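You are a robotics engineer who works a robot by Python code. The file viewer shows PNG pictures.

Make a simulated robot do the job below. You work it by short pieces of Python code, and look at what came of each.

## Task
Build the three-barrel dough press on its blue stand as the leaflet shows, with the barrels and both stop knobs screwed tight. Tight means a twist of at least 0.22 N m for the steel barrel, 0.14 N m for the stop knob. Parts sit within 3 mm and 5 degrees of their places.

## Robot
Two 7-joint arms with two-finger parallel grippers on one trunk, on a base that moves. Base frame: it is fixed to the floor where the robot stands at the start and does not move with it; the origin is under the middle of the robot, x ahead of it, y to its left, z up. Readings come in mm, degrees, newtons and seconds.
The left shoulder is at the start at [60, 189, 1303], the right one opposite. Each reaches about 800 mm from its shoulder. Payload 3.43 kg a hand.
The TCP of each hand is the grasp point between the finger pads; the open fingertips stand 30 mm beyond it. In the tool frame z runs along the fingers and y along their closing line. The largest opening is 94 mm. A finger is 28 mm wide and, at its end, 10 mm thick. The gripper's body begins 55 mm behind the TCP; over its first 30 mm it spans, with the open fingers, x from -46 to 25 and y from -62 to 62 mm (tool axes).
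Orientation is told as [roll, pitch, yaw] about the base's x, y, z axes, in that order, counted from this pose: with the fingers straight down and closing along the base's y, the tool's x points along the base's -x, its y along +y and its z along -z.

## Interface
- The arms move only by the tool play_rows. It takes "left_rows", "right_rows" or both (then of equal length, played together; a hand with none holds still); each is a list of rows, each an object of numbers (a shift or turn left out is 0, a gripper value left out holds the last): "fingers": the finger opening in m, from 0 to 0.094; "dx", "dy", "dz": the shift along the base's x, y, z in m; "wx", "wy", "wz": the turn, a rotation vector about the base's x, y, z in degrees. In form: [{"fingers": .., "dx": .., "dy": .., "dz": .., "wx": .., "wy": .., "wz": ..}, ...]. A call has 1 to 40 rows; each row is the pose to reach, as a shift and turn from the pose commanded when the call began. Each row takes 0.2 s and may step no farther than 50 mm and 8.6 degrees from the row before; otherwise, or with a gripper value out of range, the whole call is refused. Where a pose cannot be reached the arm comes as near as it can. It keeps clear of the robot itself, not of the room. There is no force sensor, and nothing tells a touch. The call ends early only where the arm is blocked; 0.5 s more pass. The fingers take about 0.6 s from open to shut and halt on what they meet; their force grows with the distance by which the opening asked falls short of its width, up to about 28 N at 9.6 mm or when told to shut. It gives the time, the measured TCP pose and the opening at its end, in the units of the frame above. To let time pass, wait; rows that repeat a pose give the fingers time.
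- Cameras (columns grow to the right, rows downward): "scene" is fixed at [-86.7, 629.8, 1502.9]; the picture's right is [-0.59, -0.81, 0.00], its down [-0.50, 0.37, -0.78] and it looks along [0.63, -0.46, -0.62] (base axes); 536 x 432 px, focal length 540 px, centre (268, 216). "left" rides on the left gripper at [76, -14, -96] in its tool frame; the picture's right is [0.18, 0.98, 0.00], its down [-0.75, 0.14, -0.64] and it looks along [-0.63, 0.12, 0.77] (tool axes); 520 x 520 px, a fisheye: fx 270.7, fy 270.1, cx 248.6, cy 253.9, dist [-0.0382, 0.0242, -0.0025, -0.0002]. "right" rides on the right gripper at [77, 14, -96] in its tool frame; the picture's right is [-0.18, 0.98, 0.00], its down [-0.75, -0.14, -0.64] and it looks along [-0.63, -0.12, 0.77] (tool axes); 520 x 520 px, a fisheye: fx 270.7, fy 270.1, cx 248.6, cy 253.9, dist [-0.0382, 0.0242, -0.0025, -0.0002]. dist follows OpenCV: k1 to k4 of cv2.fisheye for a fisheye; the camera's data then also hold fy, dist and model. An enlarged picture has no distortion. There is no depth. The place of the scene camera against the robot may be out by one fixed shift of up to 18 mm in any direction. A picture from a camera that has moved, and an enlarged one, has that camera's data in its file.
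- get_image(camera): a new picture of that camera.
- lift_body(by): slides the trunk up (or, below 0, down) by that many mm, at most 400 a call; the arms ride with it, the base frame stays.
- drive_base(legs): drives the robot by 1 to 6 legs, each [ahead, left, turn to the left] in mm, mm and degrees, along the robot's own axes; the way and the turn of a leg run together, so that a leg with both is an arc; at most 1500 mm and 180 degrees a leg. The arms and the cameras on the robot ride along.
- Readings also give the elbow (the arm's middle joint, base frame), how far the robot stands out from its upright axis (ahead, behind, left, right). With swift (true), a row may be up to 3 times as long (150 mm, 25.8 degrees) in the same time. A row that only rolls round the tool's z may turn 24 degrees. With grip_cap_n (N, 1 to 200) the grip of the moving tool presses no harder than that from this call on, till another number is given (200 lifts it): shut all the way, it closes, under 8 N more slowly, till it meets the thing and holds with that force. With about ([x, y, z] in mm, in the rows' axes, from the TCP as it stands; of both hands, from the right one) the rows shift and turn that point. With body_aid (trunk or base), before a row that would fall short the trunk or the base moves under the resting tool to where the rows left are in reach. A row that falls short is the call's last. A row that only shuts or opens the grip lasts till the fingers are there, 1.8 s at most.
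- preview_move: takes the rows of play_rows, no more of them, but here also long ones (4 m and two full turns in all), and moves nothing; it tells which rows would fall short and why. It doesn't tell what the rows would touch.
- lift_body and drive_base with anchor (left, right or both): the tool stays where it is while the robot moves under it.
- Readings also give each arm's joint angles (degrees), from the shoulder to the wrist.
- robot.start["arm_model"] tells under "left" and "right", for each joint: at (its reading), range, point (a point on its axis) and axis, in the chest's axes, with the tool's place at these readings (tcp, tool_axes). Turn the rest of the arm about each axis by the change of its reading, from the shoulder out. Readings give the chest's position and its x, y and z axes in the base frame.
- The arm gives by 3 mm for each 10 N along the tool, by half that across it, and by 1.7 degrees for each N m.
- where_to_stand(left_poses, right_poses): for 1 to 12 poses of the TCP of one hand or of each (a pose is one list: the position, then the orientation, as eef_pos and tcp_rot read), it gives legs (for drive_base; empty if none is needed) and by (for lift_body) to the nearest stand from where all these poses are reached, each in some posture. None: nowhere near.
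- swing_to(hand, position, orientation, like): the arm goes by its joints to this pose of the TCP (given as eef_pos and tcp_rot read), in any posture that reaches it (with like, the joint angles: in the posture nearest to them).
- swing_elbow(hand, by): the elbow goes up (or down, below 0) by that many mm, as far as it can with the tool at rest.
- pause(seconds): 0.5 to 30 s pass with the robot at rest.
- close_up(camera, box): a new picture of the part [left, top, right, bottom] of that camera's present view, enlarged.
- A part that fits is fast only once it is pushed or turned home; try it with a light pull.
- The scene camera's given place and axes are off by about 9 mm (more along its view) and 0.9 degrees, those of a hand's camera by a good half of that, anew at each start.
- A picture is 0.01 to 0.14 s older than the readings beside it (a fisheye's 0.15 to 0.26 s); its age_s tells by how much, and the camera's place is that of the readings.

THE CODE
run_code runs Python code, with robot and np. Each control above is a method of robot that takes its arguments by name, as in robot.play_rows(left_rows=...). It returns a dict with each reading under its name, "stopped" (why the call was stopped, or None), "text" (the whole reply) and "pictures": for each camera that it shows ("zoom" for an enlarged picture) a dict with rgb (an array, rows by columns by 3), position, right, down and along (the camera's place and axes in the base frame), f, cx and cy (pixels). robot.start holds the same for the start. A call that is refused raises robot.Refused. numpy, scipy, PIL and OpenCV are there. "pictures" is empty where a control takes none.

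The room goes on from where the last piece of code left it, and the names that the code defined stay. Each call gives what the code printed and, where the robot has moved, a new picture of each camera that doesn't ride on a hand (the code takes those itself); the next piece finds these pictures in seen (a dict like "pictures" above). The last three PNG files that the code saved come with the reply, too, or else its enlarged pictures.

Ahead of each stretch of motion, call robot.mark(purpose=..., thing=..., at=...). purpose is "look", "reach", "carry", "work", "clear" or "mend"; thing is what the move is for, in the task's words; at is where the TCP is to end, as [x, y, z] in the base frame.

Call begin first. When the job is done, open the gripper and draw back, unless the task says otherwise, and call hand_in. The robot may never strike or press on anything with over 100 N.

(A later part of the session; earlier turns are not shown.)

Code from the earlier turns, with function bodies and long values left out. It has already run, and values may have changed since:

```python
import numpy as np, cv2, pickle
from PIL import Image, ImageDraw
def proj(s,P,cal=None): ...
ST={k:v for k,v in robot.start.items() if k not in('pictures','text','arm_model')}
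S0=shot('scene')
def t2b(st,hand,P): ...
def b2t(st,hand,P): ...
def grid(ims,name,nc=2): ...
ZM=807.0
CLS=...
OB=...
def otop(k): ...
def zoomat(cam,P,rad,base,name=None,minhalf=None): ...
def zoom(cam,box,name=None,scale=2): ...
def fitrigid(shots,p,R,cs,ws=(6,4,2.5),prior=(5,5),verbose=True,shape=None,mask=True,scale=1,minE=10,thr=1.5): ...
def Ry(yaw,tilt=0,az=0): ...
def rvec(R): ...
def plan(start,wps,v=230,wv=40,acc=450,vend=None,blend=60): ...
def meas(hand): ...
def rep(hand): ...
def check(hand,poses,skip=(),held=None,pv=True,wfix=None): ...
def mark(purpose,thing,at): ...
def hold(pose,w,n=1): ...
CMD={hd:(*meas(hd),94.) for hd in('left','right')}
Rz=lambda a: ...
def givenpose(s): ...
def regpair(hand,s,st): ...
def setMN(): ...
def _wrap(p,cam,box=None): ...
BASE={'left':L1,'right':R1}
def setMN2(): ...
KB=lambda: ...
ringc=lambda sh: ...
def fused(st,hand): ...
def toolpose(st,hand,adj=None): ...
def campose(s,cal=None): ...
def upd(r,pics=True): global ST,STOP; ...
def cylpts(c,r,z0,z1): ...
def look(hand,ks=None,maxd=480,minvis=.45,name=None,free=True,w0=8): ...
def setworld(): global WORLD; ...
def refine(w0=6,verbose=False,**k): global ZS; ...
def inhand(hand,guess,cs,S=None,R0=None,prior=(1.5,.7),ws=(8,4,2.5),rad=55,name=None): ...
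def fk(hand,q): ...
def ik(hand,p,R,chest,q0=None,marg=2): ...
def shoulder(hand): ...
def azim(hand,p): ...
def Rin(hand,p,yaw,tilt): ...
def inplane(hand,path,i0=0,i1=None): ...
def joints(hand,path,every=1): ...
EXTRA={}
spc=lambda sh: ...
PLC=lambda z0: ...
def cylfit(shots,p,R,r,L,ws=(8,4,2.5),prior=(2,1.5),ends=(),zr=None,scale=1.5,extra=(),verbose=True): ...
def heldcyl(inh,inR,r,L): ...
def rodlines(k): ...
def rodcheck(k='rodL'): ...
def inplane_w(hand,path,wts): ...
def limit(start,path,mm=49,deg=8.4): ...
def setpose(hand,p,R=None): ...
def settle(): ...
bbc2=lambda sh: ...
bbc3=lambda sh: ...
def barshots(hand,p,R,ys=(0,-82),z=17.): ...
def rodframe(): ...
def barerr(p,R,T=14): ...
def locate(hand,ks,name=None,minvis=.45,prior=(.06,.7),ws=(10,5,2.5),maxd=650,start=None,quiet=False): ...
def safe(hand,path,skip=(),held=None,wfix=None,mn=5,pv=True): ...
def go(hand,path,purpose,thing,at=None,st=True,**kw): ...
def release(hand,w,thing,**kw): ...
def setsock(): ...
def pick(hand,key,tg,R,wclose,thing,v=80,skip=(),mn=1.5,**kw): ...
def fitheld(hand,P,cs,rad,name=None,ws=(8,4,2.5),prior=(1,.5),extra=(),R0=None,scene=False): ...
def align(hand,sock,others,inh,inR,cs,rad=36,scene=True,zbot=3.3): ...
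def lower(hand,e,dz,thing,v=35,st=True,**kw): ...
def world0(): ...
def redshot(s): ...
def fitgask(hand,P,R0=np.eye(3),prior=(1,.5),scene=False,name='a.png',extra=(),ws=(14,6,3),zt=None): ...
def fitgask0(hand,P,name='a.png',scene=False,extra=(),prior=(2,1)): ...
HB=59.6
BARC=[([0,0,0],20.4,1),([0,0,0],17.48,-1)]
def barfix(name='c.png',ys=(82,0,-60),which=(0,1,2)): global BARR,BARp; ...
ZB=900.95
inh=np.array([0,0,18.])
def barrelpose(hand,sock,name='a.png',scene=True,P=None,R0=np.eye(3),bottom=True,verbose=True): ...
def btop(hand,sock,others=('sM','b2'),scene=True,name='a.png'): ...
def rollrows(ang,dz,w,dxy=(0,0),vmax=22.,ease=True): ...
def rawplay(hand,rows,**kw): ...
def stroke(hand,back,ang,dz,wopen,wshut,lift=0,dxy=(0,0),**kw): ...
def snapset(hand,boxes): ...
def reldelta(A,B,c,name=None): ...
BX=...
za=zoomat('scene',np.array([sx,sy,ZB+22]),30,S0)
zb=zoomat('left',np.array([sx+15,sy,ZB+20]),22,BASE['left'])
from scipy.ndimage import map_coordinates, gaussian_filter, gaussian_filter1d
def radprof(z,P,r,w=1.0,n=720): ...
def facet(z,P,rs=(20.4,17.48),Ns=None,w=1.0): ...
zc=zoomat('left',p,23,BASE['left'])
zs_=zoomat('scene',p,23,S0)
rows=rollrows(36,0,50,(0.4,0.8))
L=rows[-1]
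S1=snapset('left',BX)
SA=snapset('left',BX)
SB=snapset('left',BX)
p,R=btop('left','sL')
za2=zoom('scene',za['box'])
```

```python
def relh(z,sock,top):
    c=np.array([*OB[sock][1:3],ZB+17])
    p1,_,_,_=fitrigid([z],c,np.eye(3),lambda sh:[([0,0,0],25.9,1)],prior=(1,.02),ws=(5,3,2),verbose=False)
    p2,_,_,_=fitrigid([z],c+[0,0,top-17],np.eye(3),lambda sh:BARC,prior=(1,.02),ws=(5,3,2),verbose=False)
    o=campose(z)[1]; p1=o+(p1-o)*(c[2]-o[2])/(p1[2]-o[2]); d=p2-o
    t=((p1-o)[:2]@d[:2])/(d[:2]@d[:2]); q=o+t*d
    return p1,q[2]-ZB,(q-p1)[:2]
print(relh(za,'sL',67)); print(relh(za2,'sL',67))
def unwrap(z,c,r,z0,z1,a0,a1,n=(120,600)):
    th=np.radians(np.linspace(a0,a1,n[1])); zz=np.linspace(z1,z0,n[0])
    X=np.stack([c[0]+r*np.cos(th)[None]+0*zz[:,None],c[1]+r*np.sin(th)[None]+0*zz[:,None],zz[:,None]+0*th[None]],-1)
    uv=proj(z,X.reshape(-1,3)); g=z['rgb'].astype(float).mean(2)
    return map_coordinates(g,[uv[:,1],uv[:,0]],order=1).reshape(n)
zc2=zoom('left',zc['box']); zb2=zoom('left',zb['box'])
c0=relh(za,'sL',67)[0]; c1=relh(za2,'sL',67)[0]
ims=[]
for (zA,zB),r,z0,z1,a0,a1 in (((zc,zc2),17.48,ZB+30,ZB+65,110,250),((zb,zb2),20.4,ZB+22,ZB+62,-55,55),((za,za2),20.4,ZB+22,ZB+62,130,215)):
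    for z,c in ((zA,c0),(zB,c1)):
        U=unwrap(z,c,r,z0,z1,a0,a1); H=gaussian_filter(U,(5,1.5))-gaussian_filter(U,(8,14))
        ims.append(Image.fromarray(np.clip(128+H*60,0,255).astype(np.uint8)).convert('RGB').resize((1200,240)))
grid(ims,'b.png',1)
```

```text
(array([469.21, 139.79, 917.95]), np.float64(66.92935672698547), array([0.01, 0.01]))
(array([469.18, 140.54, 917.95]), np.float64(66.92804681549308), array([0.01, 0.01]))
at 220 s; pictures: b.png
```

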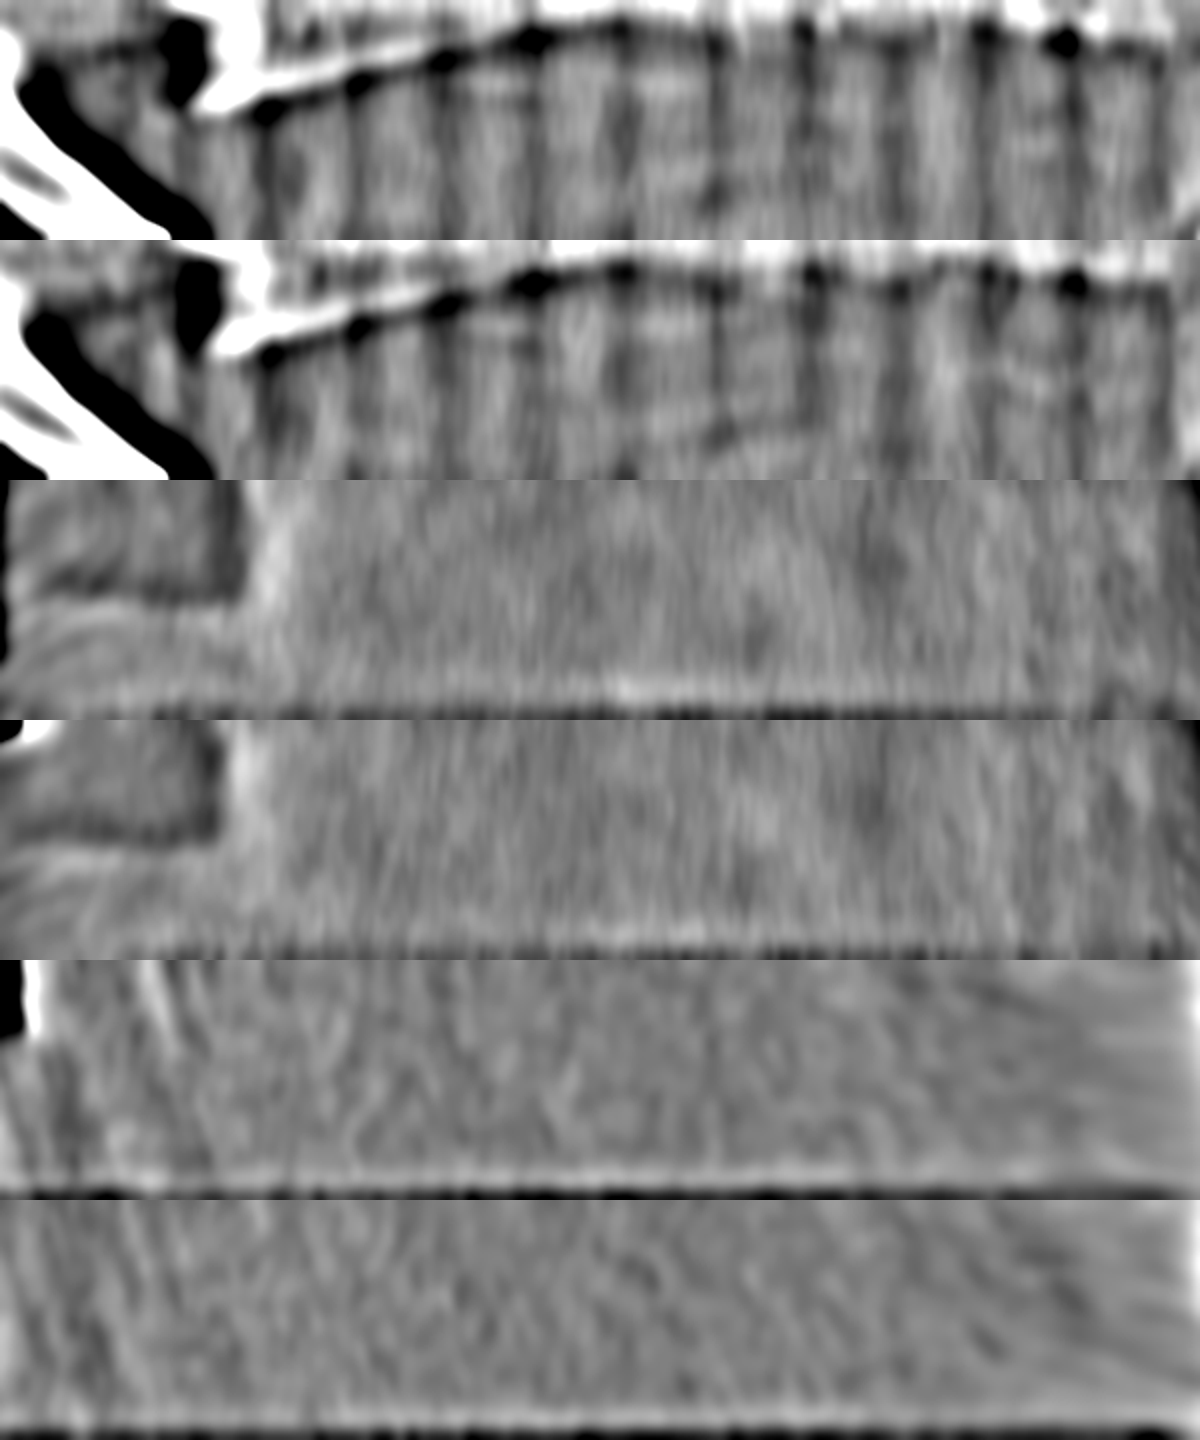

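```python
def rollpath(hand,wps,ang,f0=0.,f1=1.,vmax=21.,acc=450,start=None):
    """positions from plan, with a roll about the vertical laid over them; returns path and rows"""
    c=CMD[hand] if start is None else start; k=1.
    while True:
        path=plan(c,[dict(w,R=c[1],v=w.get('v',230)*k) for w in wps],acc=acc*k*k); n=len(path)
        u=np.clip(((np.arange(n)+.5)/n-f0)/(f1-f0),0,1); v=np.minimum(1,np.minimum(u,1-u)/.18)
        if v.sum()>0 and abs(ang)*v.max()/v.sum()<=vmax: break
        k*=.96
    a=ang*np.cumsum(v)/v.sum()
    P=[(p,Rz(x)@c[1],w) for (p,_,w),x in zip(path,a)]
    rows=[dict(dx=(p[0]-c[0][0])/1000,dy=(p[1]-c[0][1])/1000,dz=(p[2]-c[0][2])/1000,wz=float(x),fingers=float(w)/1000) for (p,_,w),x in zip(P,a)]
    return P,rows
def yawof(R): return np.degrees(np.arctan2(-R[1,0],-R[0,0]))
def report(hand): print(hand,'t',ST['t'],'w',ST[hand+'_width'],'err',meas(hand)[0]-CMD[hand][0],rvec(meas(hand)[1]@CMD[hand][1].T),'j',ST[hand+'_joint angles'])
EXTRA['B1']=('c',list(OB['sL'][1:3]),21,901,968); setworld()
OB['BL']=['bar',OB['sL'][1],OB['sL'][2],ZB+66.95-ZM-CLS['bar'][0][1]]
print(yawof(CMD['left'][1]),rvec(CMD['left'][1]@Ry(yawof(CMD['left'][1])).T),np.linalg.norm(Rz(10)@Ry(20)-Ry(30)))
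c=CMD['left'][0]; tgb2=np.array([*OB['b2'][1:3],ZM+HB+18]); hov=tgb2+[0,0,36]
ang=(138-yawof(CMD['left'][1]))%360
P,rows=rollpath('left',[dict(p=np.r_[c[:2],1024],b=14,w=54),dict(p=np.r_[hov[:2]+[-25,24],1012],b=45),dict(p=hov+[0,0,30],b=20),dict(p=hov)],ang,.08,.95)
print(ang); safe('left',P,pv=False,mn=2); joints('left',P,3)
print(robot.preview_move(left_rows=rows)['text'])
```

```text
-178.0 [-0.  0.  0.] 1.1102230246251565e-16
316.0
22 rows [(5.7, ('B1', 'fing'), 0), (8.3, ('rodL', 'body'), 0), (13.1, ('rodL', 'fing'), 4), (24.5, ('b2', 'fing'), 22)]
(0, [-10, 11, 45, 113, 0, 12, -168], 0.0)
(3, [-10, 8, 44, 114, 0, 15, -153], 0.0)
(6, [-12, 8, 40, 113, 0, 20, -95], 0.0)
(9, [-17, 15, 38, 103, 0, 24, -30], 0.0)
(12, [-20, 23, 36, 94, 0, 27, 33], 0.0)
(15, [-22, 32, 36, 86, 0, 27, 95], 0.0)
(18, [-22, 37, 36, 82, 0, 25, 150], 0.0)
(21, [-22, 39, 36, 82, 0, 24, 160], 0.0)
every row is in reach
at 220 s; pictures: scene
```

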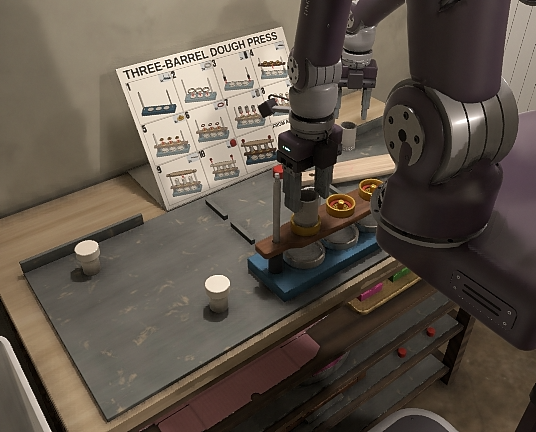

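```python
mark('reach','steel barrel',tgb2)
try:
    rawplay('left',rows)
except robot.Refused as e:
    print('refused',e)
else:
    settle(); report('left'); barfix(None,which=(0,1))
    _=locate('left',['b2','sM','sR','BL'],'a.png',minvis=.3)
```

```text
refused row 4 steps farther than a row can; nothing moved
at 220 s; pictures: scene
```

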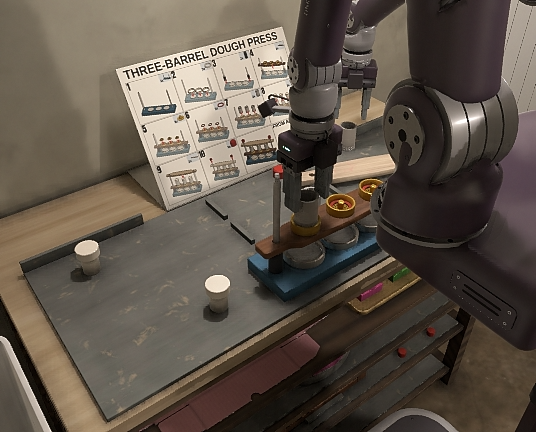

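```python
mark('reach','steel barrel',tgb2)
rawplay('left',rows,swift=True)
settle(); report('left'); barfix(None,which=(0,1))
_=locate('left',['b2','sM','sR','BL'],'a.png',minvis=.3)
```

```text
left t 225.6 w 54.4 err [ 1.31 -0.86  1.34] [0.41 0.42 0.14] j [-22.4, 39.4, 34.6, 82.2, -0.5, 24.2, 160.9]
bar [470.53  58.55 900.95] moved [ 0.01 -0.    0.  ] rot [ 0.02  0.04 -0.25]
left adj [ 0.01  0.    0.02 -0.32  0.21 -0.48] vs aim [ 0.99 -0.65  0.86] [0.42 0.42 0.16] [('b2', 34, 0.25), ('b2', 67, 0.46), ('sR', 42, 0.14)]
at 226 s; pictures: scene, a.png
```

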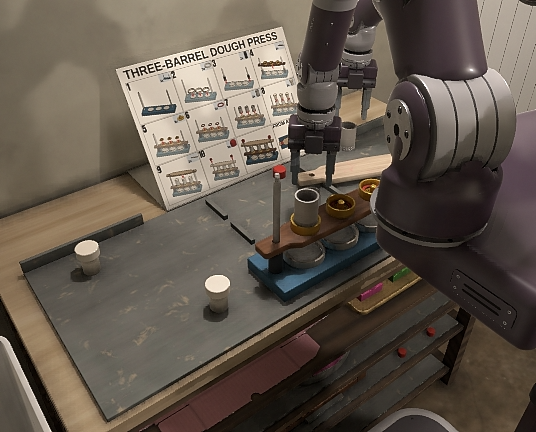

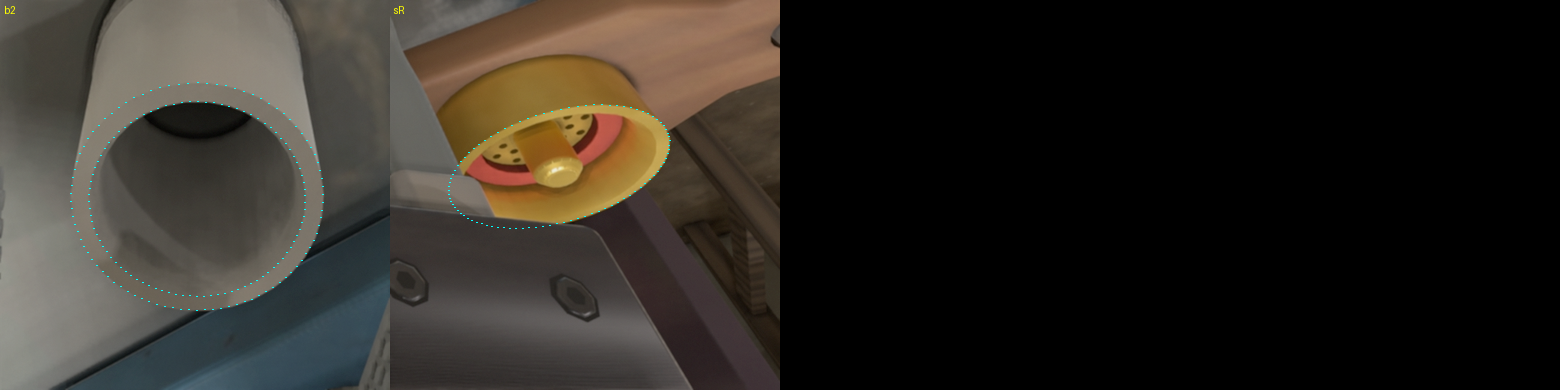

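```python
Rb2=Ry(138)
pick('left','b2',tgb2,Rb2,28,'steel barrel',skip=('b2',))
p,R,_=fitheld('left',t2b(ST,'left',inh),BARC,30,'a.png',prior=(1,.3))
print('in hand',b2t(ST,'left',p),p-otop('b2'))
```

```text
4 rows [(25.9, ('stand', 'fing'), 4), (34.4, ('bar', 'fing'), 4), (40.6, ('sM', 'body'), 4), (42.7, ('ringM', 'fing'), 4)]
left t 227.7 w 39.5 err [-0.4   0.22 -0.37] [-0.14 -0.13  0.16] j [-22.2, 44.7, 36.0, 79.2, 0.0, 19.8, 160.2]
p [576.95  36.63 869.56] eul [ 0.05 -0.02 -0.  ] shape [] sd [0.14 0.12 0.27 0.23 0.23 0.3 ]
[('l', 0, 27, 0.27), ('l', 1, 50, 0.26)]
in hand [ 0.69 -0.19 17.44] [ 0.68 -0.37  0.63]
at 228 s; pictures: scene, a.png
```

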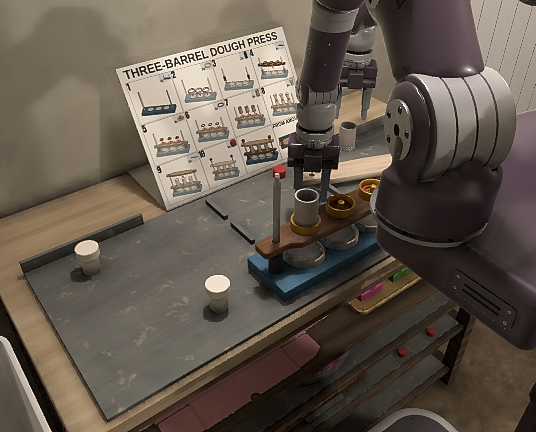

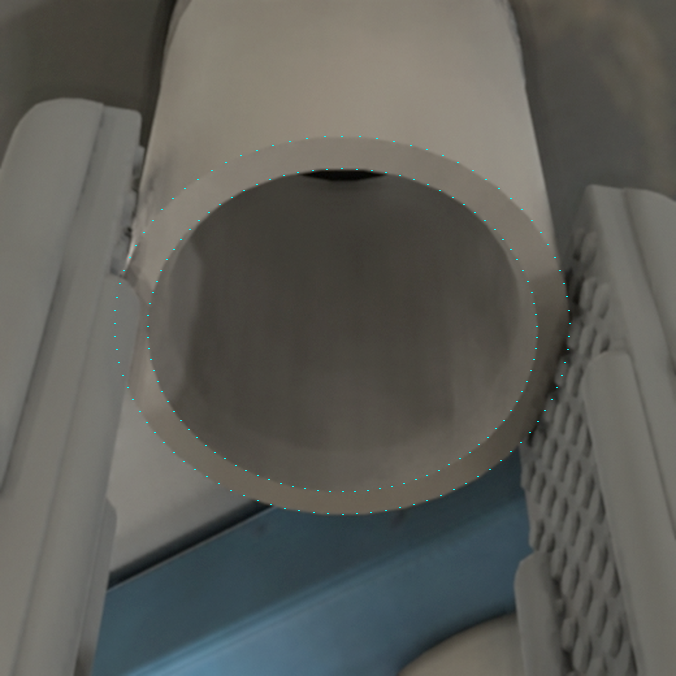

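```python
c=CMD['left'][0]; sM=np.array([*OB['sM'][1:3],ZB+17+HB+18+7.5]); 
path=plan(CMD['left'],[dict(p=np.r_[c[:2],985],b=45),dict(p=np.r_[(c[:2]+sM[:2])/2,1026],b=30),dict(p=sM+[0,0,18],b=14),dict(p=sM+[-.5,.3,0],v=80)])
safe('left',path,held=heldcyl(inh,np.diag([1,-1,-1.]),21,HB),mn=4)
go('left',path,'carry','steel barrel',sM-[0,0,11])
locate('left',['sM','sR','BL'],'b.png',minvis=.25)
p,R=barrelpose('left','sM'); print('top',p-otop('sM'),'bottom',p-R[:,2]*HB-otop('sM'),np.degrees(R[:2,2]),'in hand',b2t(ST,'left',p))
```

```text
9 rows [(2.5, ('mat', 'held'), 0), (7.5, ('sM', 'held'), 9), (24.5, ('bar', 'held'), 9), (30.8, ('stand', 'held'), 0)]
Traceback (most recent call last):
  File "code113", line 3, in <module>
    safe('left',path,held=heldcyl(inh,np.diag([1,-1,-1.]),21,HB),mn=4)
    ~~~~^^^^^^^^^^^^^^^^^^^^^^^^^^^^^^^^^^^^^^^^^^^^^^^^^^^^^^^^^^^^^^
  File "code68", line 34, in safe
    c=clear(hand,D,skip,held,4); print(len(path),'rows',[(d,k,round(i/3)) for d,k,i in c]); assert c[0][0]>=mn,'too close'
                                                                                                   ^^^^^^^^^^^
AssertionError: too close
at 228 s; pictures: none, as the robot has not moved
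```

```python
safe('left',path,skip=('mat',),held=heldcyl(inh,np.diag([1,-1,-1.]),21,HB),mn=4)
go('left',path,'carry','steel barrel',sM-[0,0,11])
locate('left',['sM','sR','BL'],'b.png',minvis=.25)
p,R=barrelpose('left','sM'); print('top',p-otop('sM'),'bottom',p-R[:,2]*HB-otop('sM'),np.degrees(R[:2,2]),'in hand',b2t(ST,'left',p))
```

```text
9 rows [(7.5, ('sM', 'held'), 9), (24.5, ('bar', 'held'), 9), (30.8, ('stand', 'held'), 0), (33.8, ('stand', 'fing'), 0)]
left t 230.6 w 39.5 err [ 1.3   0.1  -0.28] [-0.14 -0.14  0.17] j [-26.0, 11.4, 41.0, 109.6, 0.0, 17.7, 164.0]
left adj [ 0.03 -0.02  0.02 -0.45  0.16  0.36] vs aim [0.85 0.26 0.08] [-0.11 -0.15  0.19] [('sM', 50, 0.26), ('sR', 68, 0.19), ('BL', 32, 0.19), ('BL', 32, 0.21)]
p [471.35  58.89 985.44] eul [0.01 0.12 0.  ] shape [] sd [0.05 0.05 0.05 0.19 0.19 0.3 ]
[('l', 0, 26, 0.23), ('l', 1, 51, 0.34), ('s', 0, 40, 0.2), ('s', 1, 67, 0.17)]
top [471.36  58.84 985.44] axis deg [-1.16  0.85] sd [0.14 0.13 0.15 0.27 0.31] [('l', 'l', 30, 0.29), ('l', 'l', 30, 0.25), ('s', 'l', 30, 0.7), ('s', 'l', 30, 0.52)]
top [ 0.82  0.29 67.49] bottom [ 2.03 -0.6   7.91] [-1.16  0.85] in hand [ 0.47 -0.1  17.7 ]
at 231 s; pictures: scene, b.png, a.png
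```

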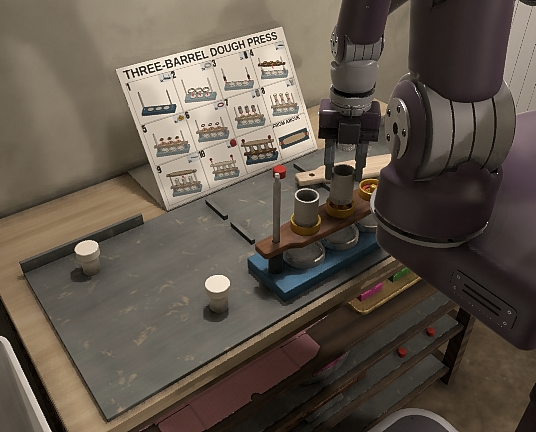

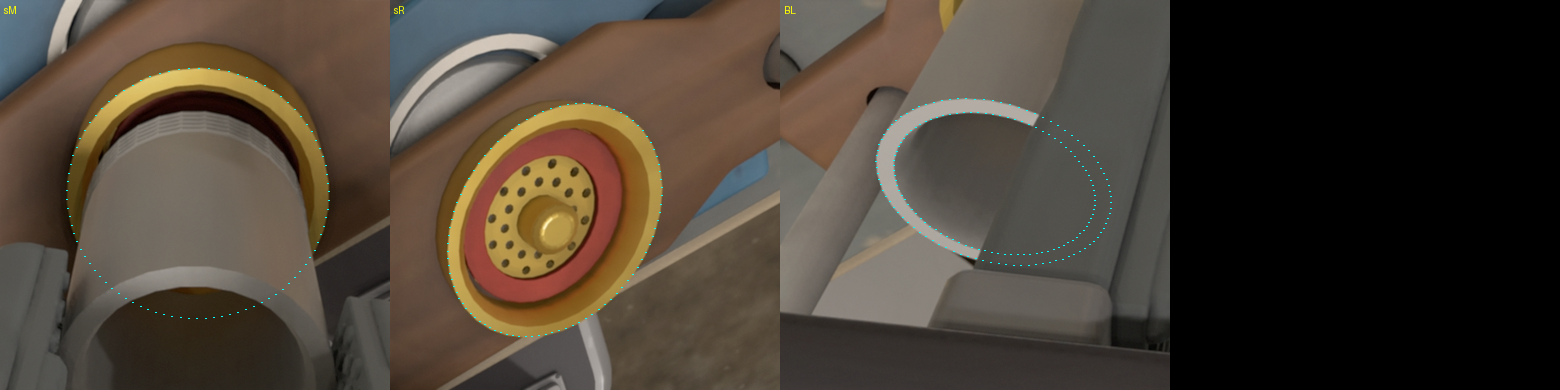

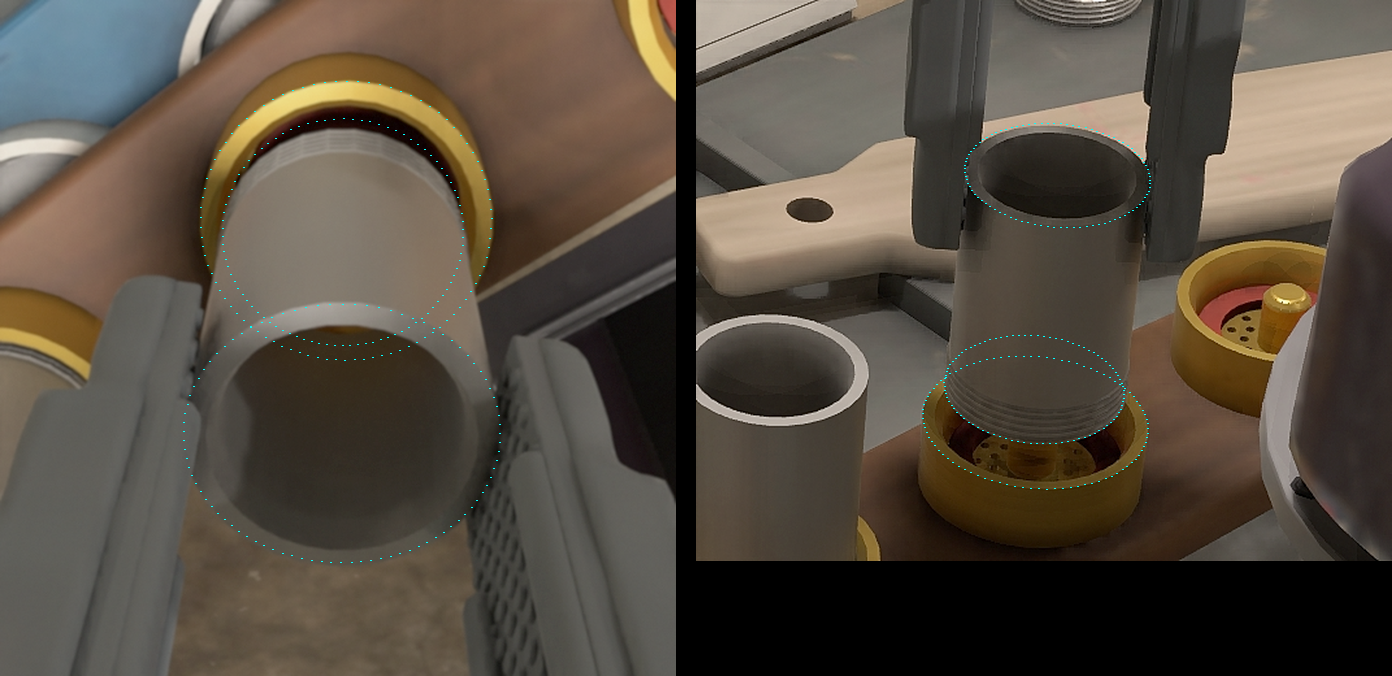

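```python
lower('left',np.array([.8,.2]),13.4,'steel barrel')
p,R=btop('left','sM',others=('sR','BL'))
```

```text
left t 232.3 w 39.5 err [0.63 0.32 1.16] [-0.15  0.02  0.13] j [-26.0, 13.2, 41.9, 108.6, 0.3, 16.0, 163.7]
top over floor 72.93 bottom under rim 3.67 off axis [-0.1   0.05] tilt [0.12 0.02] in hand [ 0.35 -0.11 17.81] hand-aim [0.86 0.15 2.04] [-0.13  0.    0.12]
at 232 s; pictures: scene, a.png
```

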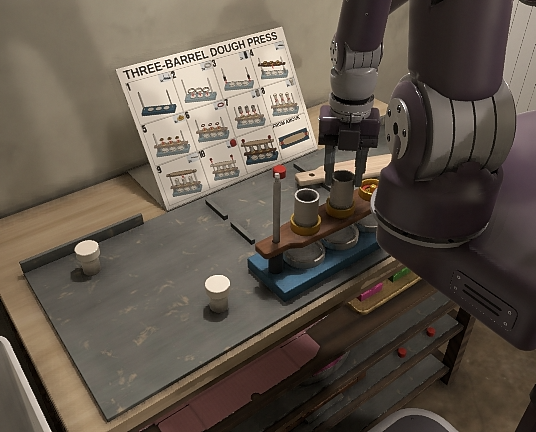

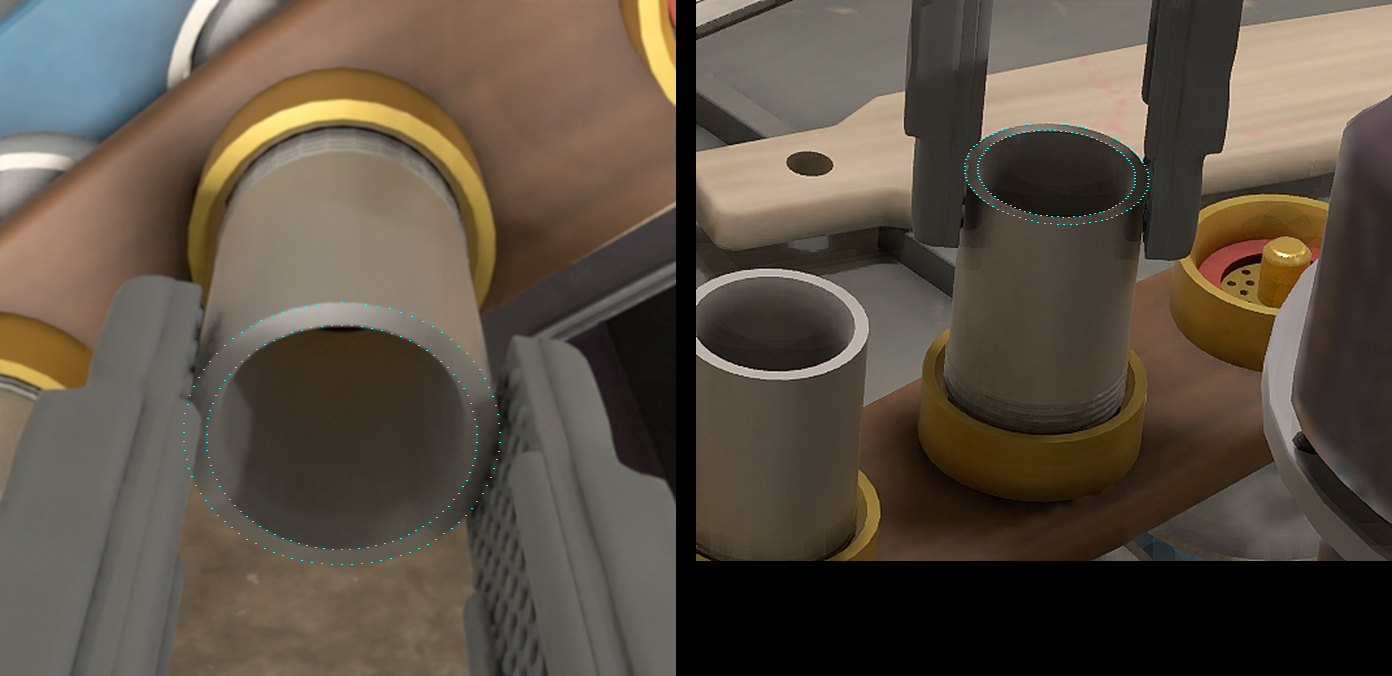

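```python
mark('work','steel barrel',CMD['left'][0]+[0,0,-1])
rawplay('left',rollrows(-331,-1.0,28)); settle(); report('left')
barfix(None,which=(0,1)); p,R=btop('left','sM',others=('sR','BL'))
```

```text
left t 236.5 w 39.5 err [ 0.21 -0.14  0.1 ] [ 0.08 -0.67 -0.  ] j [-26.5, 13.7, 41.2, 109.9, -1.6, 14.5, -165.0]
bar [469.92  58.83 900.95] moved [-0.62  0.27  0.  ] rot [-0.02 -0.05 -0.15]
top over floor 70.93 bottom under rim 5.67 off axis [ 0.05 -0.03] tilt [-0.12  0.18] in hand [ 0.41 -0.05 17.62] hand-aim [0.16 0.18 0.85] [ 0.01 -0.55 -0.22]
at 236 s; pictures: scene, a.png
```

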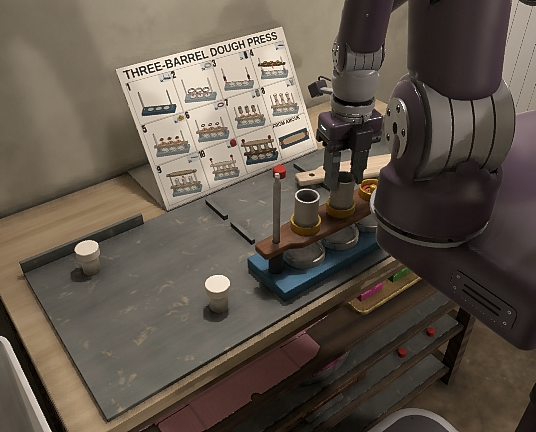

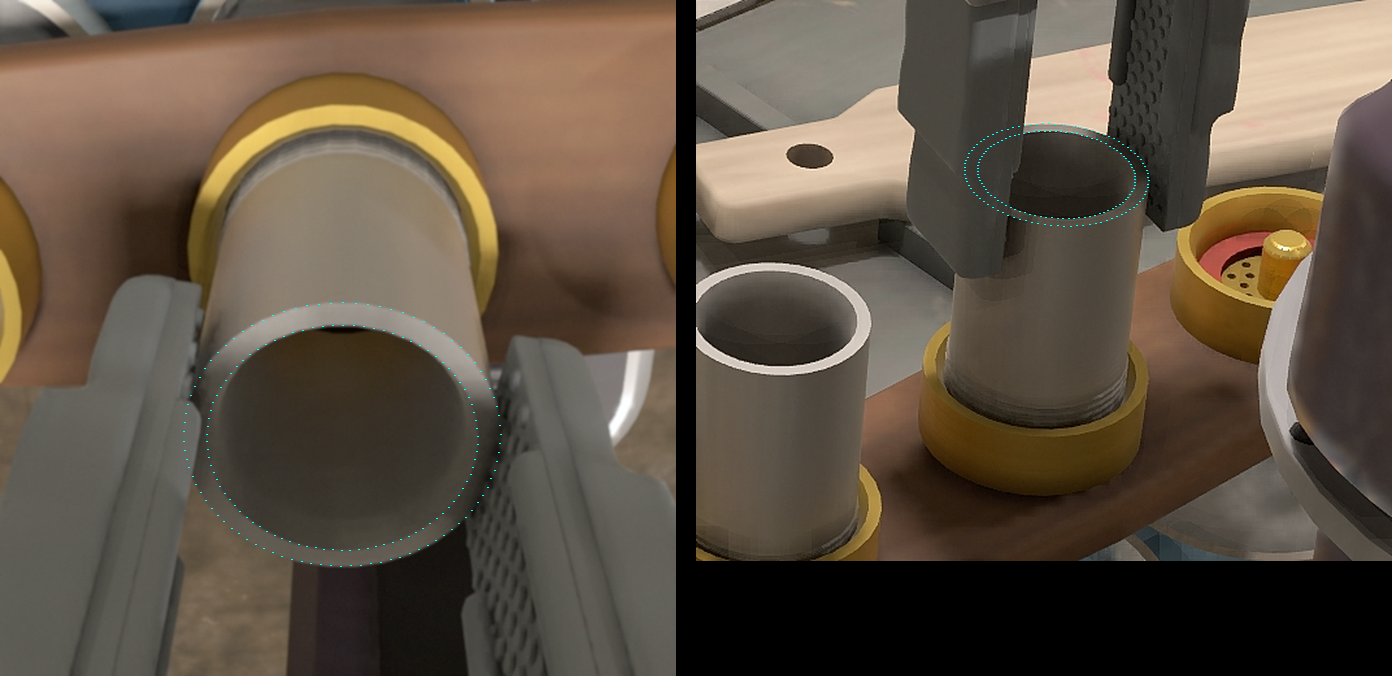

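```python
def relnow(sock,top):
    z=zoomat('scene',np.array([*OB[sock][1:3],ZB+42]),45,S0); o=relh(z,sock,top); print('scene: top over floor %.2f'%o[1],o[0]); return o
relnow('sM',71)
mark('work','steel barrel',CMD['left'][0]+[0,0,-2])
stroke('left',333,336,-2.0,50,28); settle(); report('left')
barfix(None,which=(0,1)); p,R=btop('left','sM',others=('sR','BL')); _=relnow('sM',69)
```

```text
scene: top over floor 71.00 [469.88  58.89 917.95]
left t 245.5 w 39.5 err [-0.55  0.05 -0.77] [ 0.03 -0.7  -0.24] j [-26.6, 14.3, 40.2, 110.5, -1.6, 14.3, -168.2]
bar [469.65  58.61 900.95] moved [-0.27 -0.22  0.  ] rot [-0.03 -0.09 -0.05]
top over floor 69.05 bottom under rim 7.55 off axis [0.26 0.18] tilt [ 0.06 -0.  ] in hand [ 0.02 -0.06 16.22] hand-aim [ 0.47  0.1  -0.43] [-0.07 -0.58 -0.54]
scene: top over floor 69.17 [469.6   58.7  917.95]
at 245 s; pictures: scene, a.png
```

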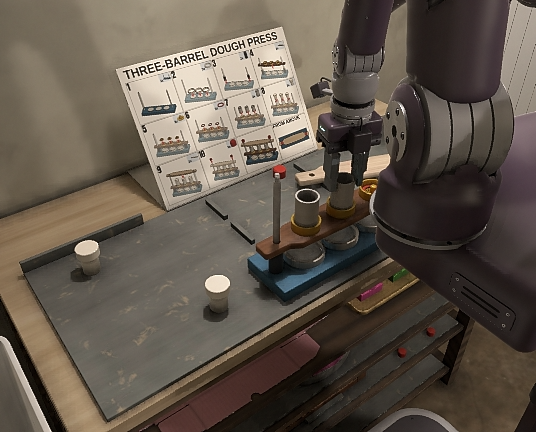

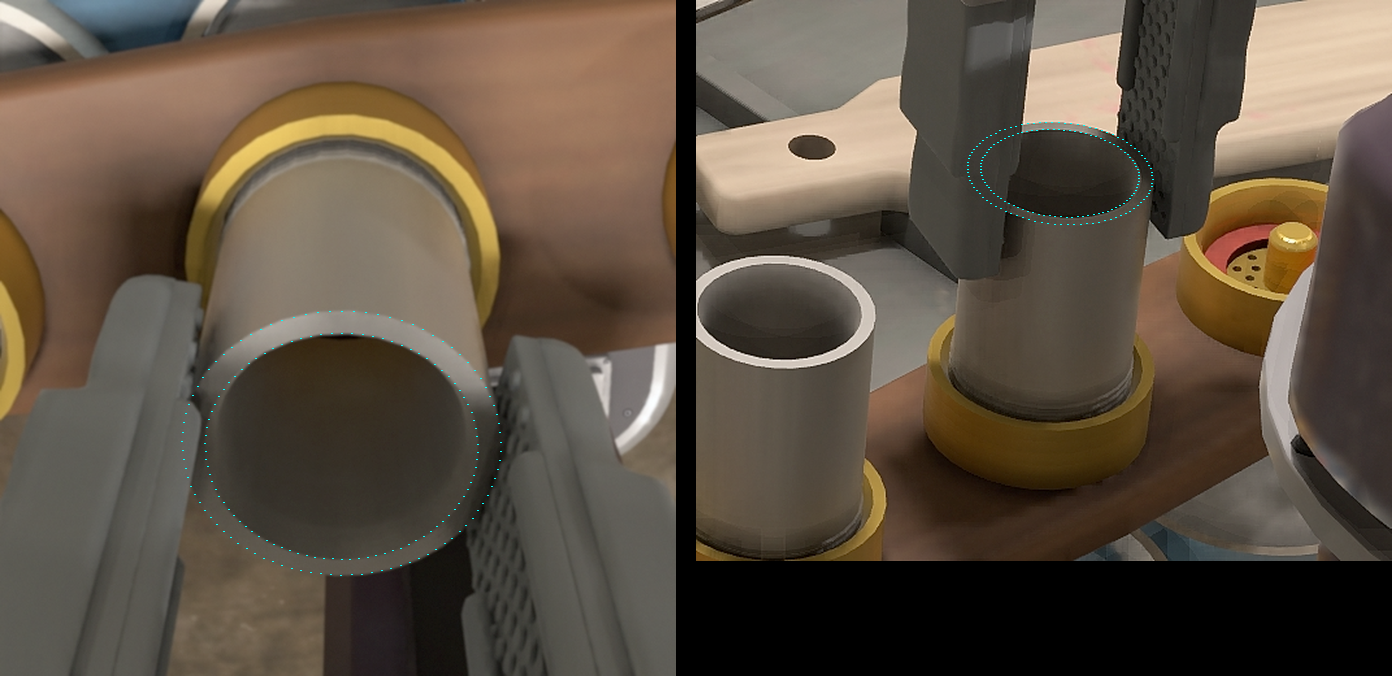

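```python
mark('work','steel barrel',CMD['left'][0]+[0,0,-1.6])
stroke('left',335,334,-1.6,50,28); settle(); report('left')
barfix(None,which=(0,1)); p,R=btop('left','sM',others=('sR','BL')); _=relnow('sM',67.3)
```

```text
left t 254.6 w 39.5 err [-0.99 -0.33 -1.24] [ 0.1  -0.14 -0.14] j [-26.4, 16.0, 38.3, 111.4, -0.7, 14.1, -168.2]
bar [469.77  58.6  900.95] moved [ 0.12 -0.    0.  ] rot [-0.05 -0.07 -0.03]
top over floor 67.18 bottom under rim 9.42 off axis [0.35 0.09] tilt [0.28 0.1 ] in hand [ 0.97 -0.02 16.51] hand-aim [-0.07  0.29 -0.41] [-0.02 -0.06 -0.41]
scene: top over floor 67.34 [469.71  58.65 917.95]
at 255 s; pictures: scene, a.png
```

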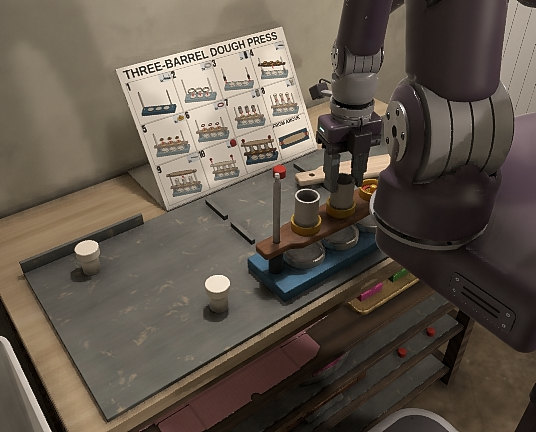

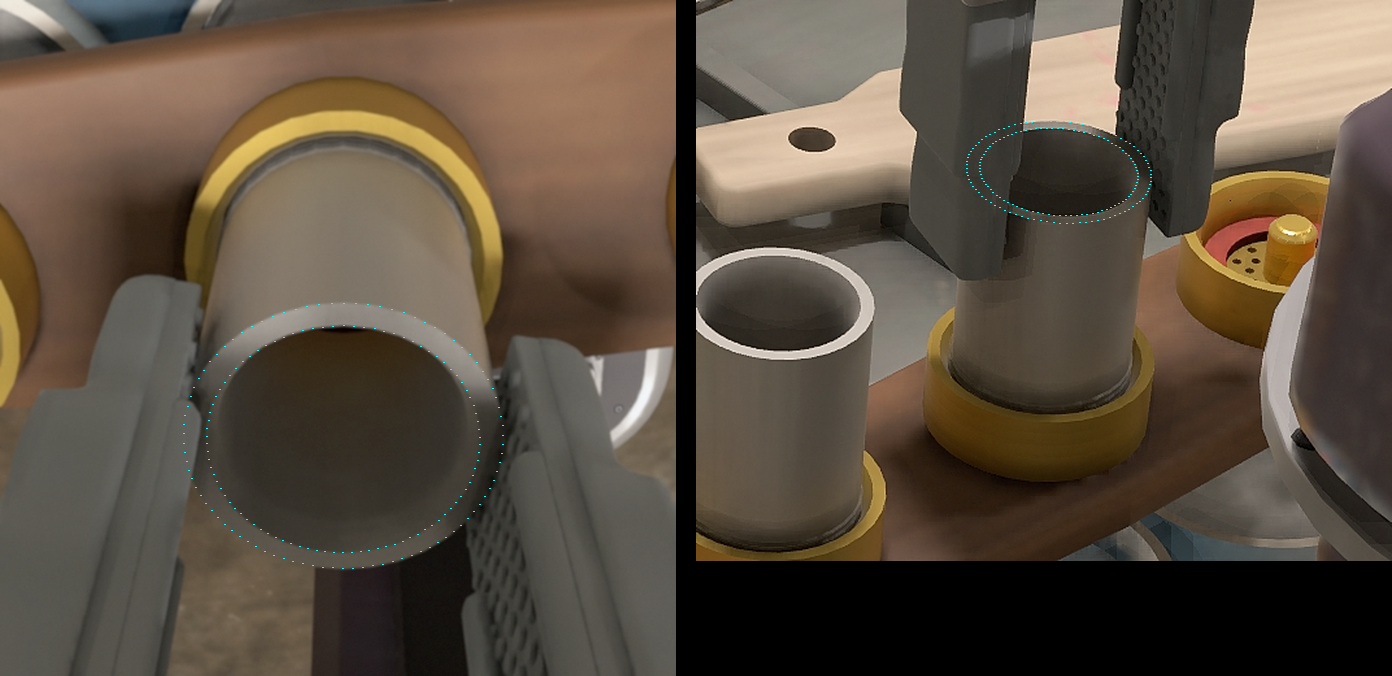

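```python
def laststroke(hand,back,ang,dz,wopen,wshut,dxy=(0,0),vmax=13,**kw):
    rows=[dict(fingers=wopen/1000)]+rollrows(back,0,wopen,dxy); L=rows[-1]; rows.append(dict(L,fingers=wshut/1000))
    for q in rollrows(-ang,dz,wshut,vmax=vmax): rows.append(dict(q,wz=q['wz']+L['wz'],dz=q['dz']+L['dz'],dx=L['dx'],dy=L['dy']))
    assert len(rows)<=40
    rawplay(hand,rows,**kw); print('lag at end',rvec(fused(ST,hand)[0]@CMD[hand][1].T)); settle(); print('lag at rest',rvec(fused(ST,hand)[0]@CMD[hand][1].T))
mark('work','steel barrel',CMD['left'][0])
laststroke('left',160,120,-.2,50,28,dxy=(.4,0)); report('left')
barfix(None,which=(0,1)); p,R=btop('left','sM',others=('sR','BL')); _=relnow('sM',67); rodcheck()
im=robot.get_image(camera='left')['pictures']['left']; Image.fromarray(im['rgb']).resize((780,780)).save('b.png')
```

```text
lag at end [ 0.09 -0.32 -0.09]
lag at rest [ 0.09 -0.3  -0.11]
left t 260.7 w 39.7 err [-0.39 -0.66 -0.1 ] [ 0.09 -0.3  -0.11] j [-26.4, 15.4, 39.1, 110.8, -1.0, 14.4, -127.8]
bar [470.13  58.58 900.95] moved [ 0.36 -0.02  0.  ] rot [-0.01 -0.05 -0.11]
top over floor 66.66 bottom under rim 9.94 off axis [ 0.14 -0.02] tilt [0.29 0.19] in hand [ 0.67 -0.04 17.46] hand-aim [-0.03 -0.42  0.22] [ 0.04 -0.25 -0.21]
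scene: top over floor 66.90 [470.06  58.62 917.95]
rodL tip moved [-0.18 -0.01]
at 261 s; pictures: scene, a.png, b.png
```

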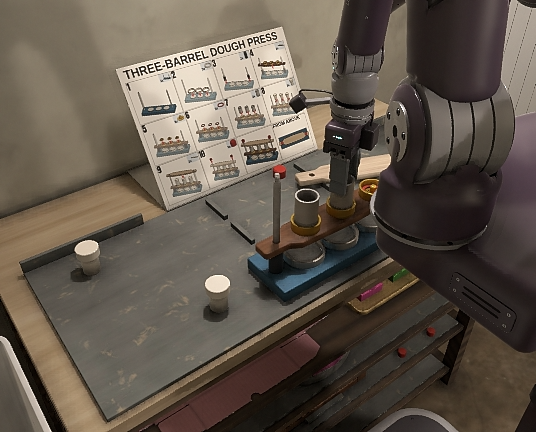

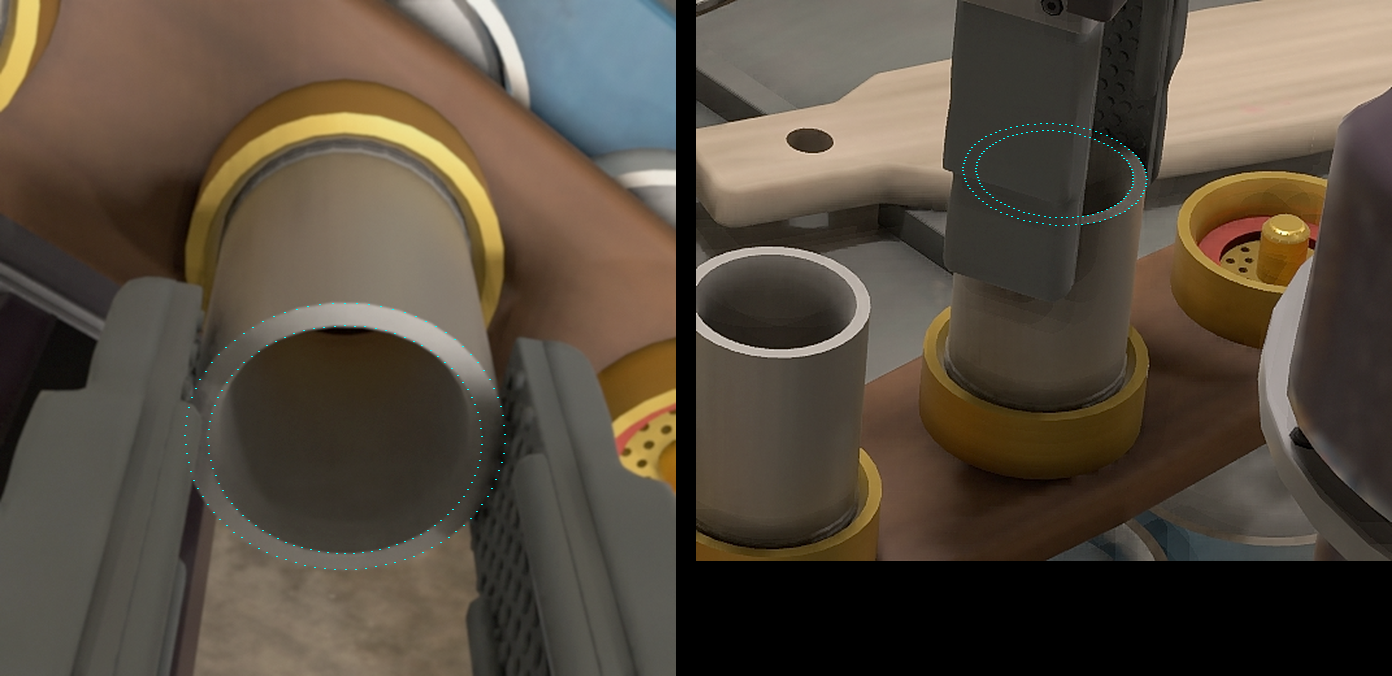

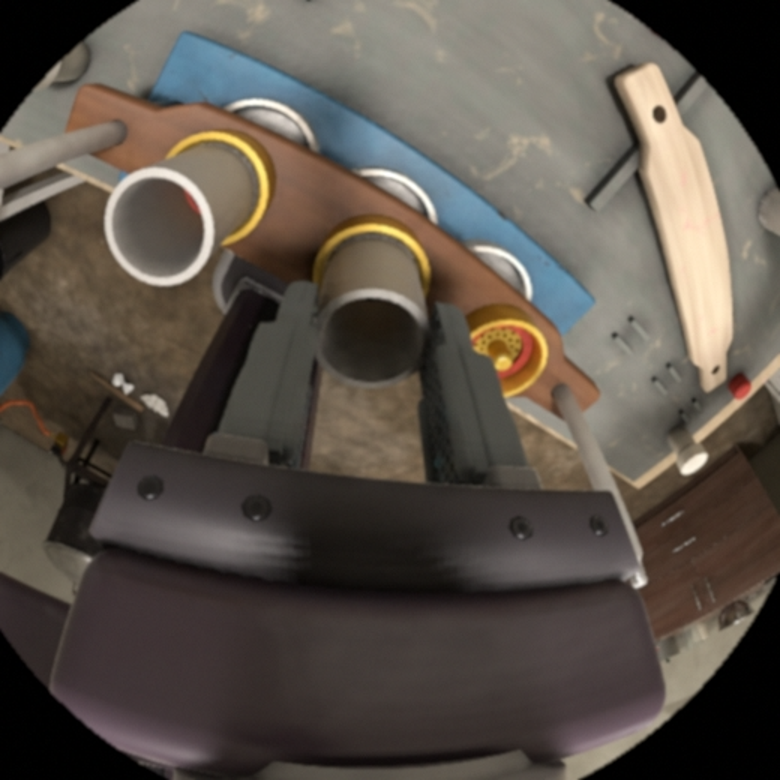

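```python
f0=facet(zoomat('left',p,23,BASE['left']),p,Ns=[32]); print(f0)
mark('work','steel barrel',CMD['left'][0])
rawplay('left',rollrows(-39.4,0,28,vmax=9)); print('lag at end',rvec(fused(ST,'left')[0]@CMD['left'][1].T)); settle(); report('left')
barfix(None,which=(0,1)); p,R=btop('left','sM',others=('sR','BL')); _=relnow('sM',67); rodcheck()
print(facet(zoomat('left',p,23,BASE['left']),p,Ns=[32]))
```

```text
{32: (np.float64(0.041), np.float64(5.01))}
lag at end [-0.06 -0.15  0.51]
left t 262.8 w 40.7 err [-0.58 -0.06 -0.  ] [-0.02 -0.22  0.34] j [-26.3, 15.8, 38.7, 111.0, -0.4, 14.2, -167.5]
bar [470.53  58.58 900.95] moved [ 0.41 -0.    0.  ] rot [ 0.03 -0.02 -0.25]
top over floor 66.96 bottom under rim 9.64 off axis [-0.12 -0.02] tilt [0.15 0.13] in hand [ 1.05 -0.1  16.82] hand-aim [-0.33  0.07 -0.12] [-0.02 -0.25  0.41]
scene: top over floor 66.92 [470.5   58.56 917.95]
rodL tip moved [-0.17 -0.01]
{32: (np.float64(0.033), np.float64(5.9))}
at 263 s; pictures: scene, a.png
```

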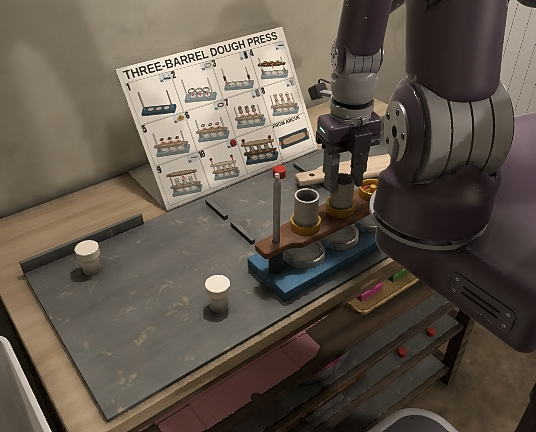

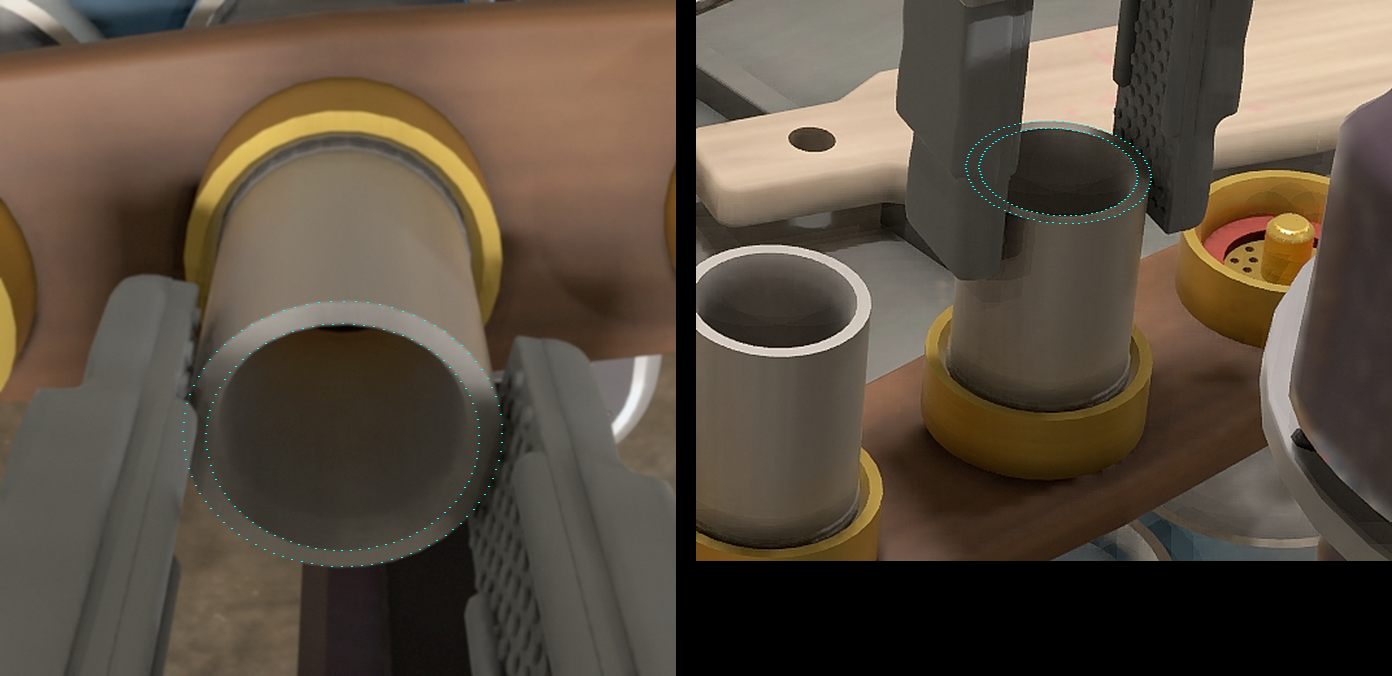

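```python
BXM=[(110,10,200,100,ZM),(190,0,280,90,ZM),(270,0,360,90,ZM),(350,35,440,125,ZM),(40,60,130,150,ZM),(420,110,510,200,ZM),(365,255,435,325,0),(420,325,500,405,200),(20,260,100,340,0)]
SA=snapset('left',BXM)
release('left',54,'steel barrel'); settle()
SB=snapset('left',BXM); x=reldelta(SA,SB,meas('left')[0],'b.png')
barfix(None,which=(0,1)); _=relnow('sM',67); _=relnow('sL',67)
```

```text
turn [ 0.    0.05 -0.56] shift [ 0.18 -0.02  0.3 ] sd [0.01 0.01 0.   0.03 0.04 0.04] n 107 med 0.007
bar [470.54  58.47 900.95] moved [ 0.   -0.11  0.  ] rot [ 0.02 -0.   -0.28]
scene: top over floor 66.92 [470.53  58.47 917.95]
scene: top over floor 66.91 [469.23 140.44 917.95]
at 264 s; pictures: scene, b.png
```

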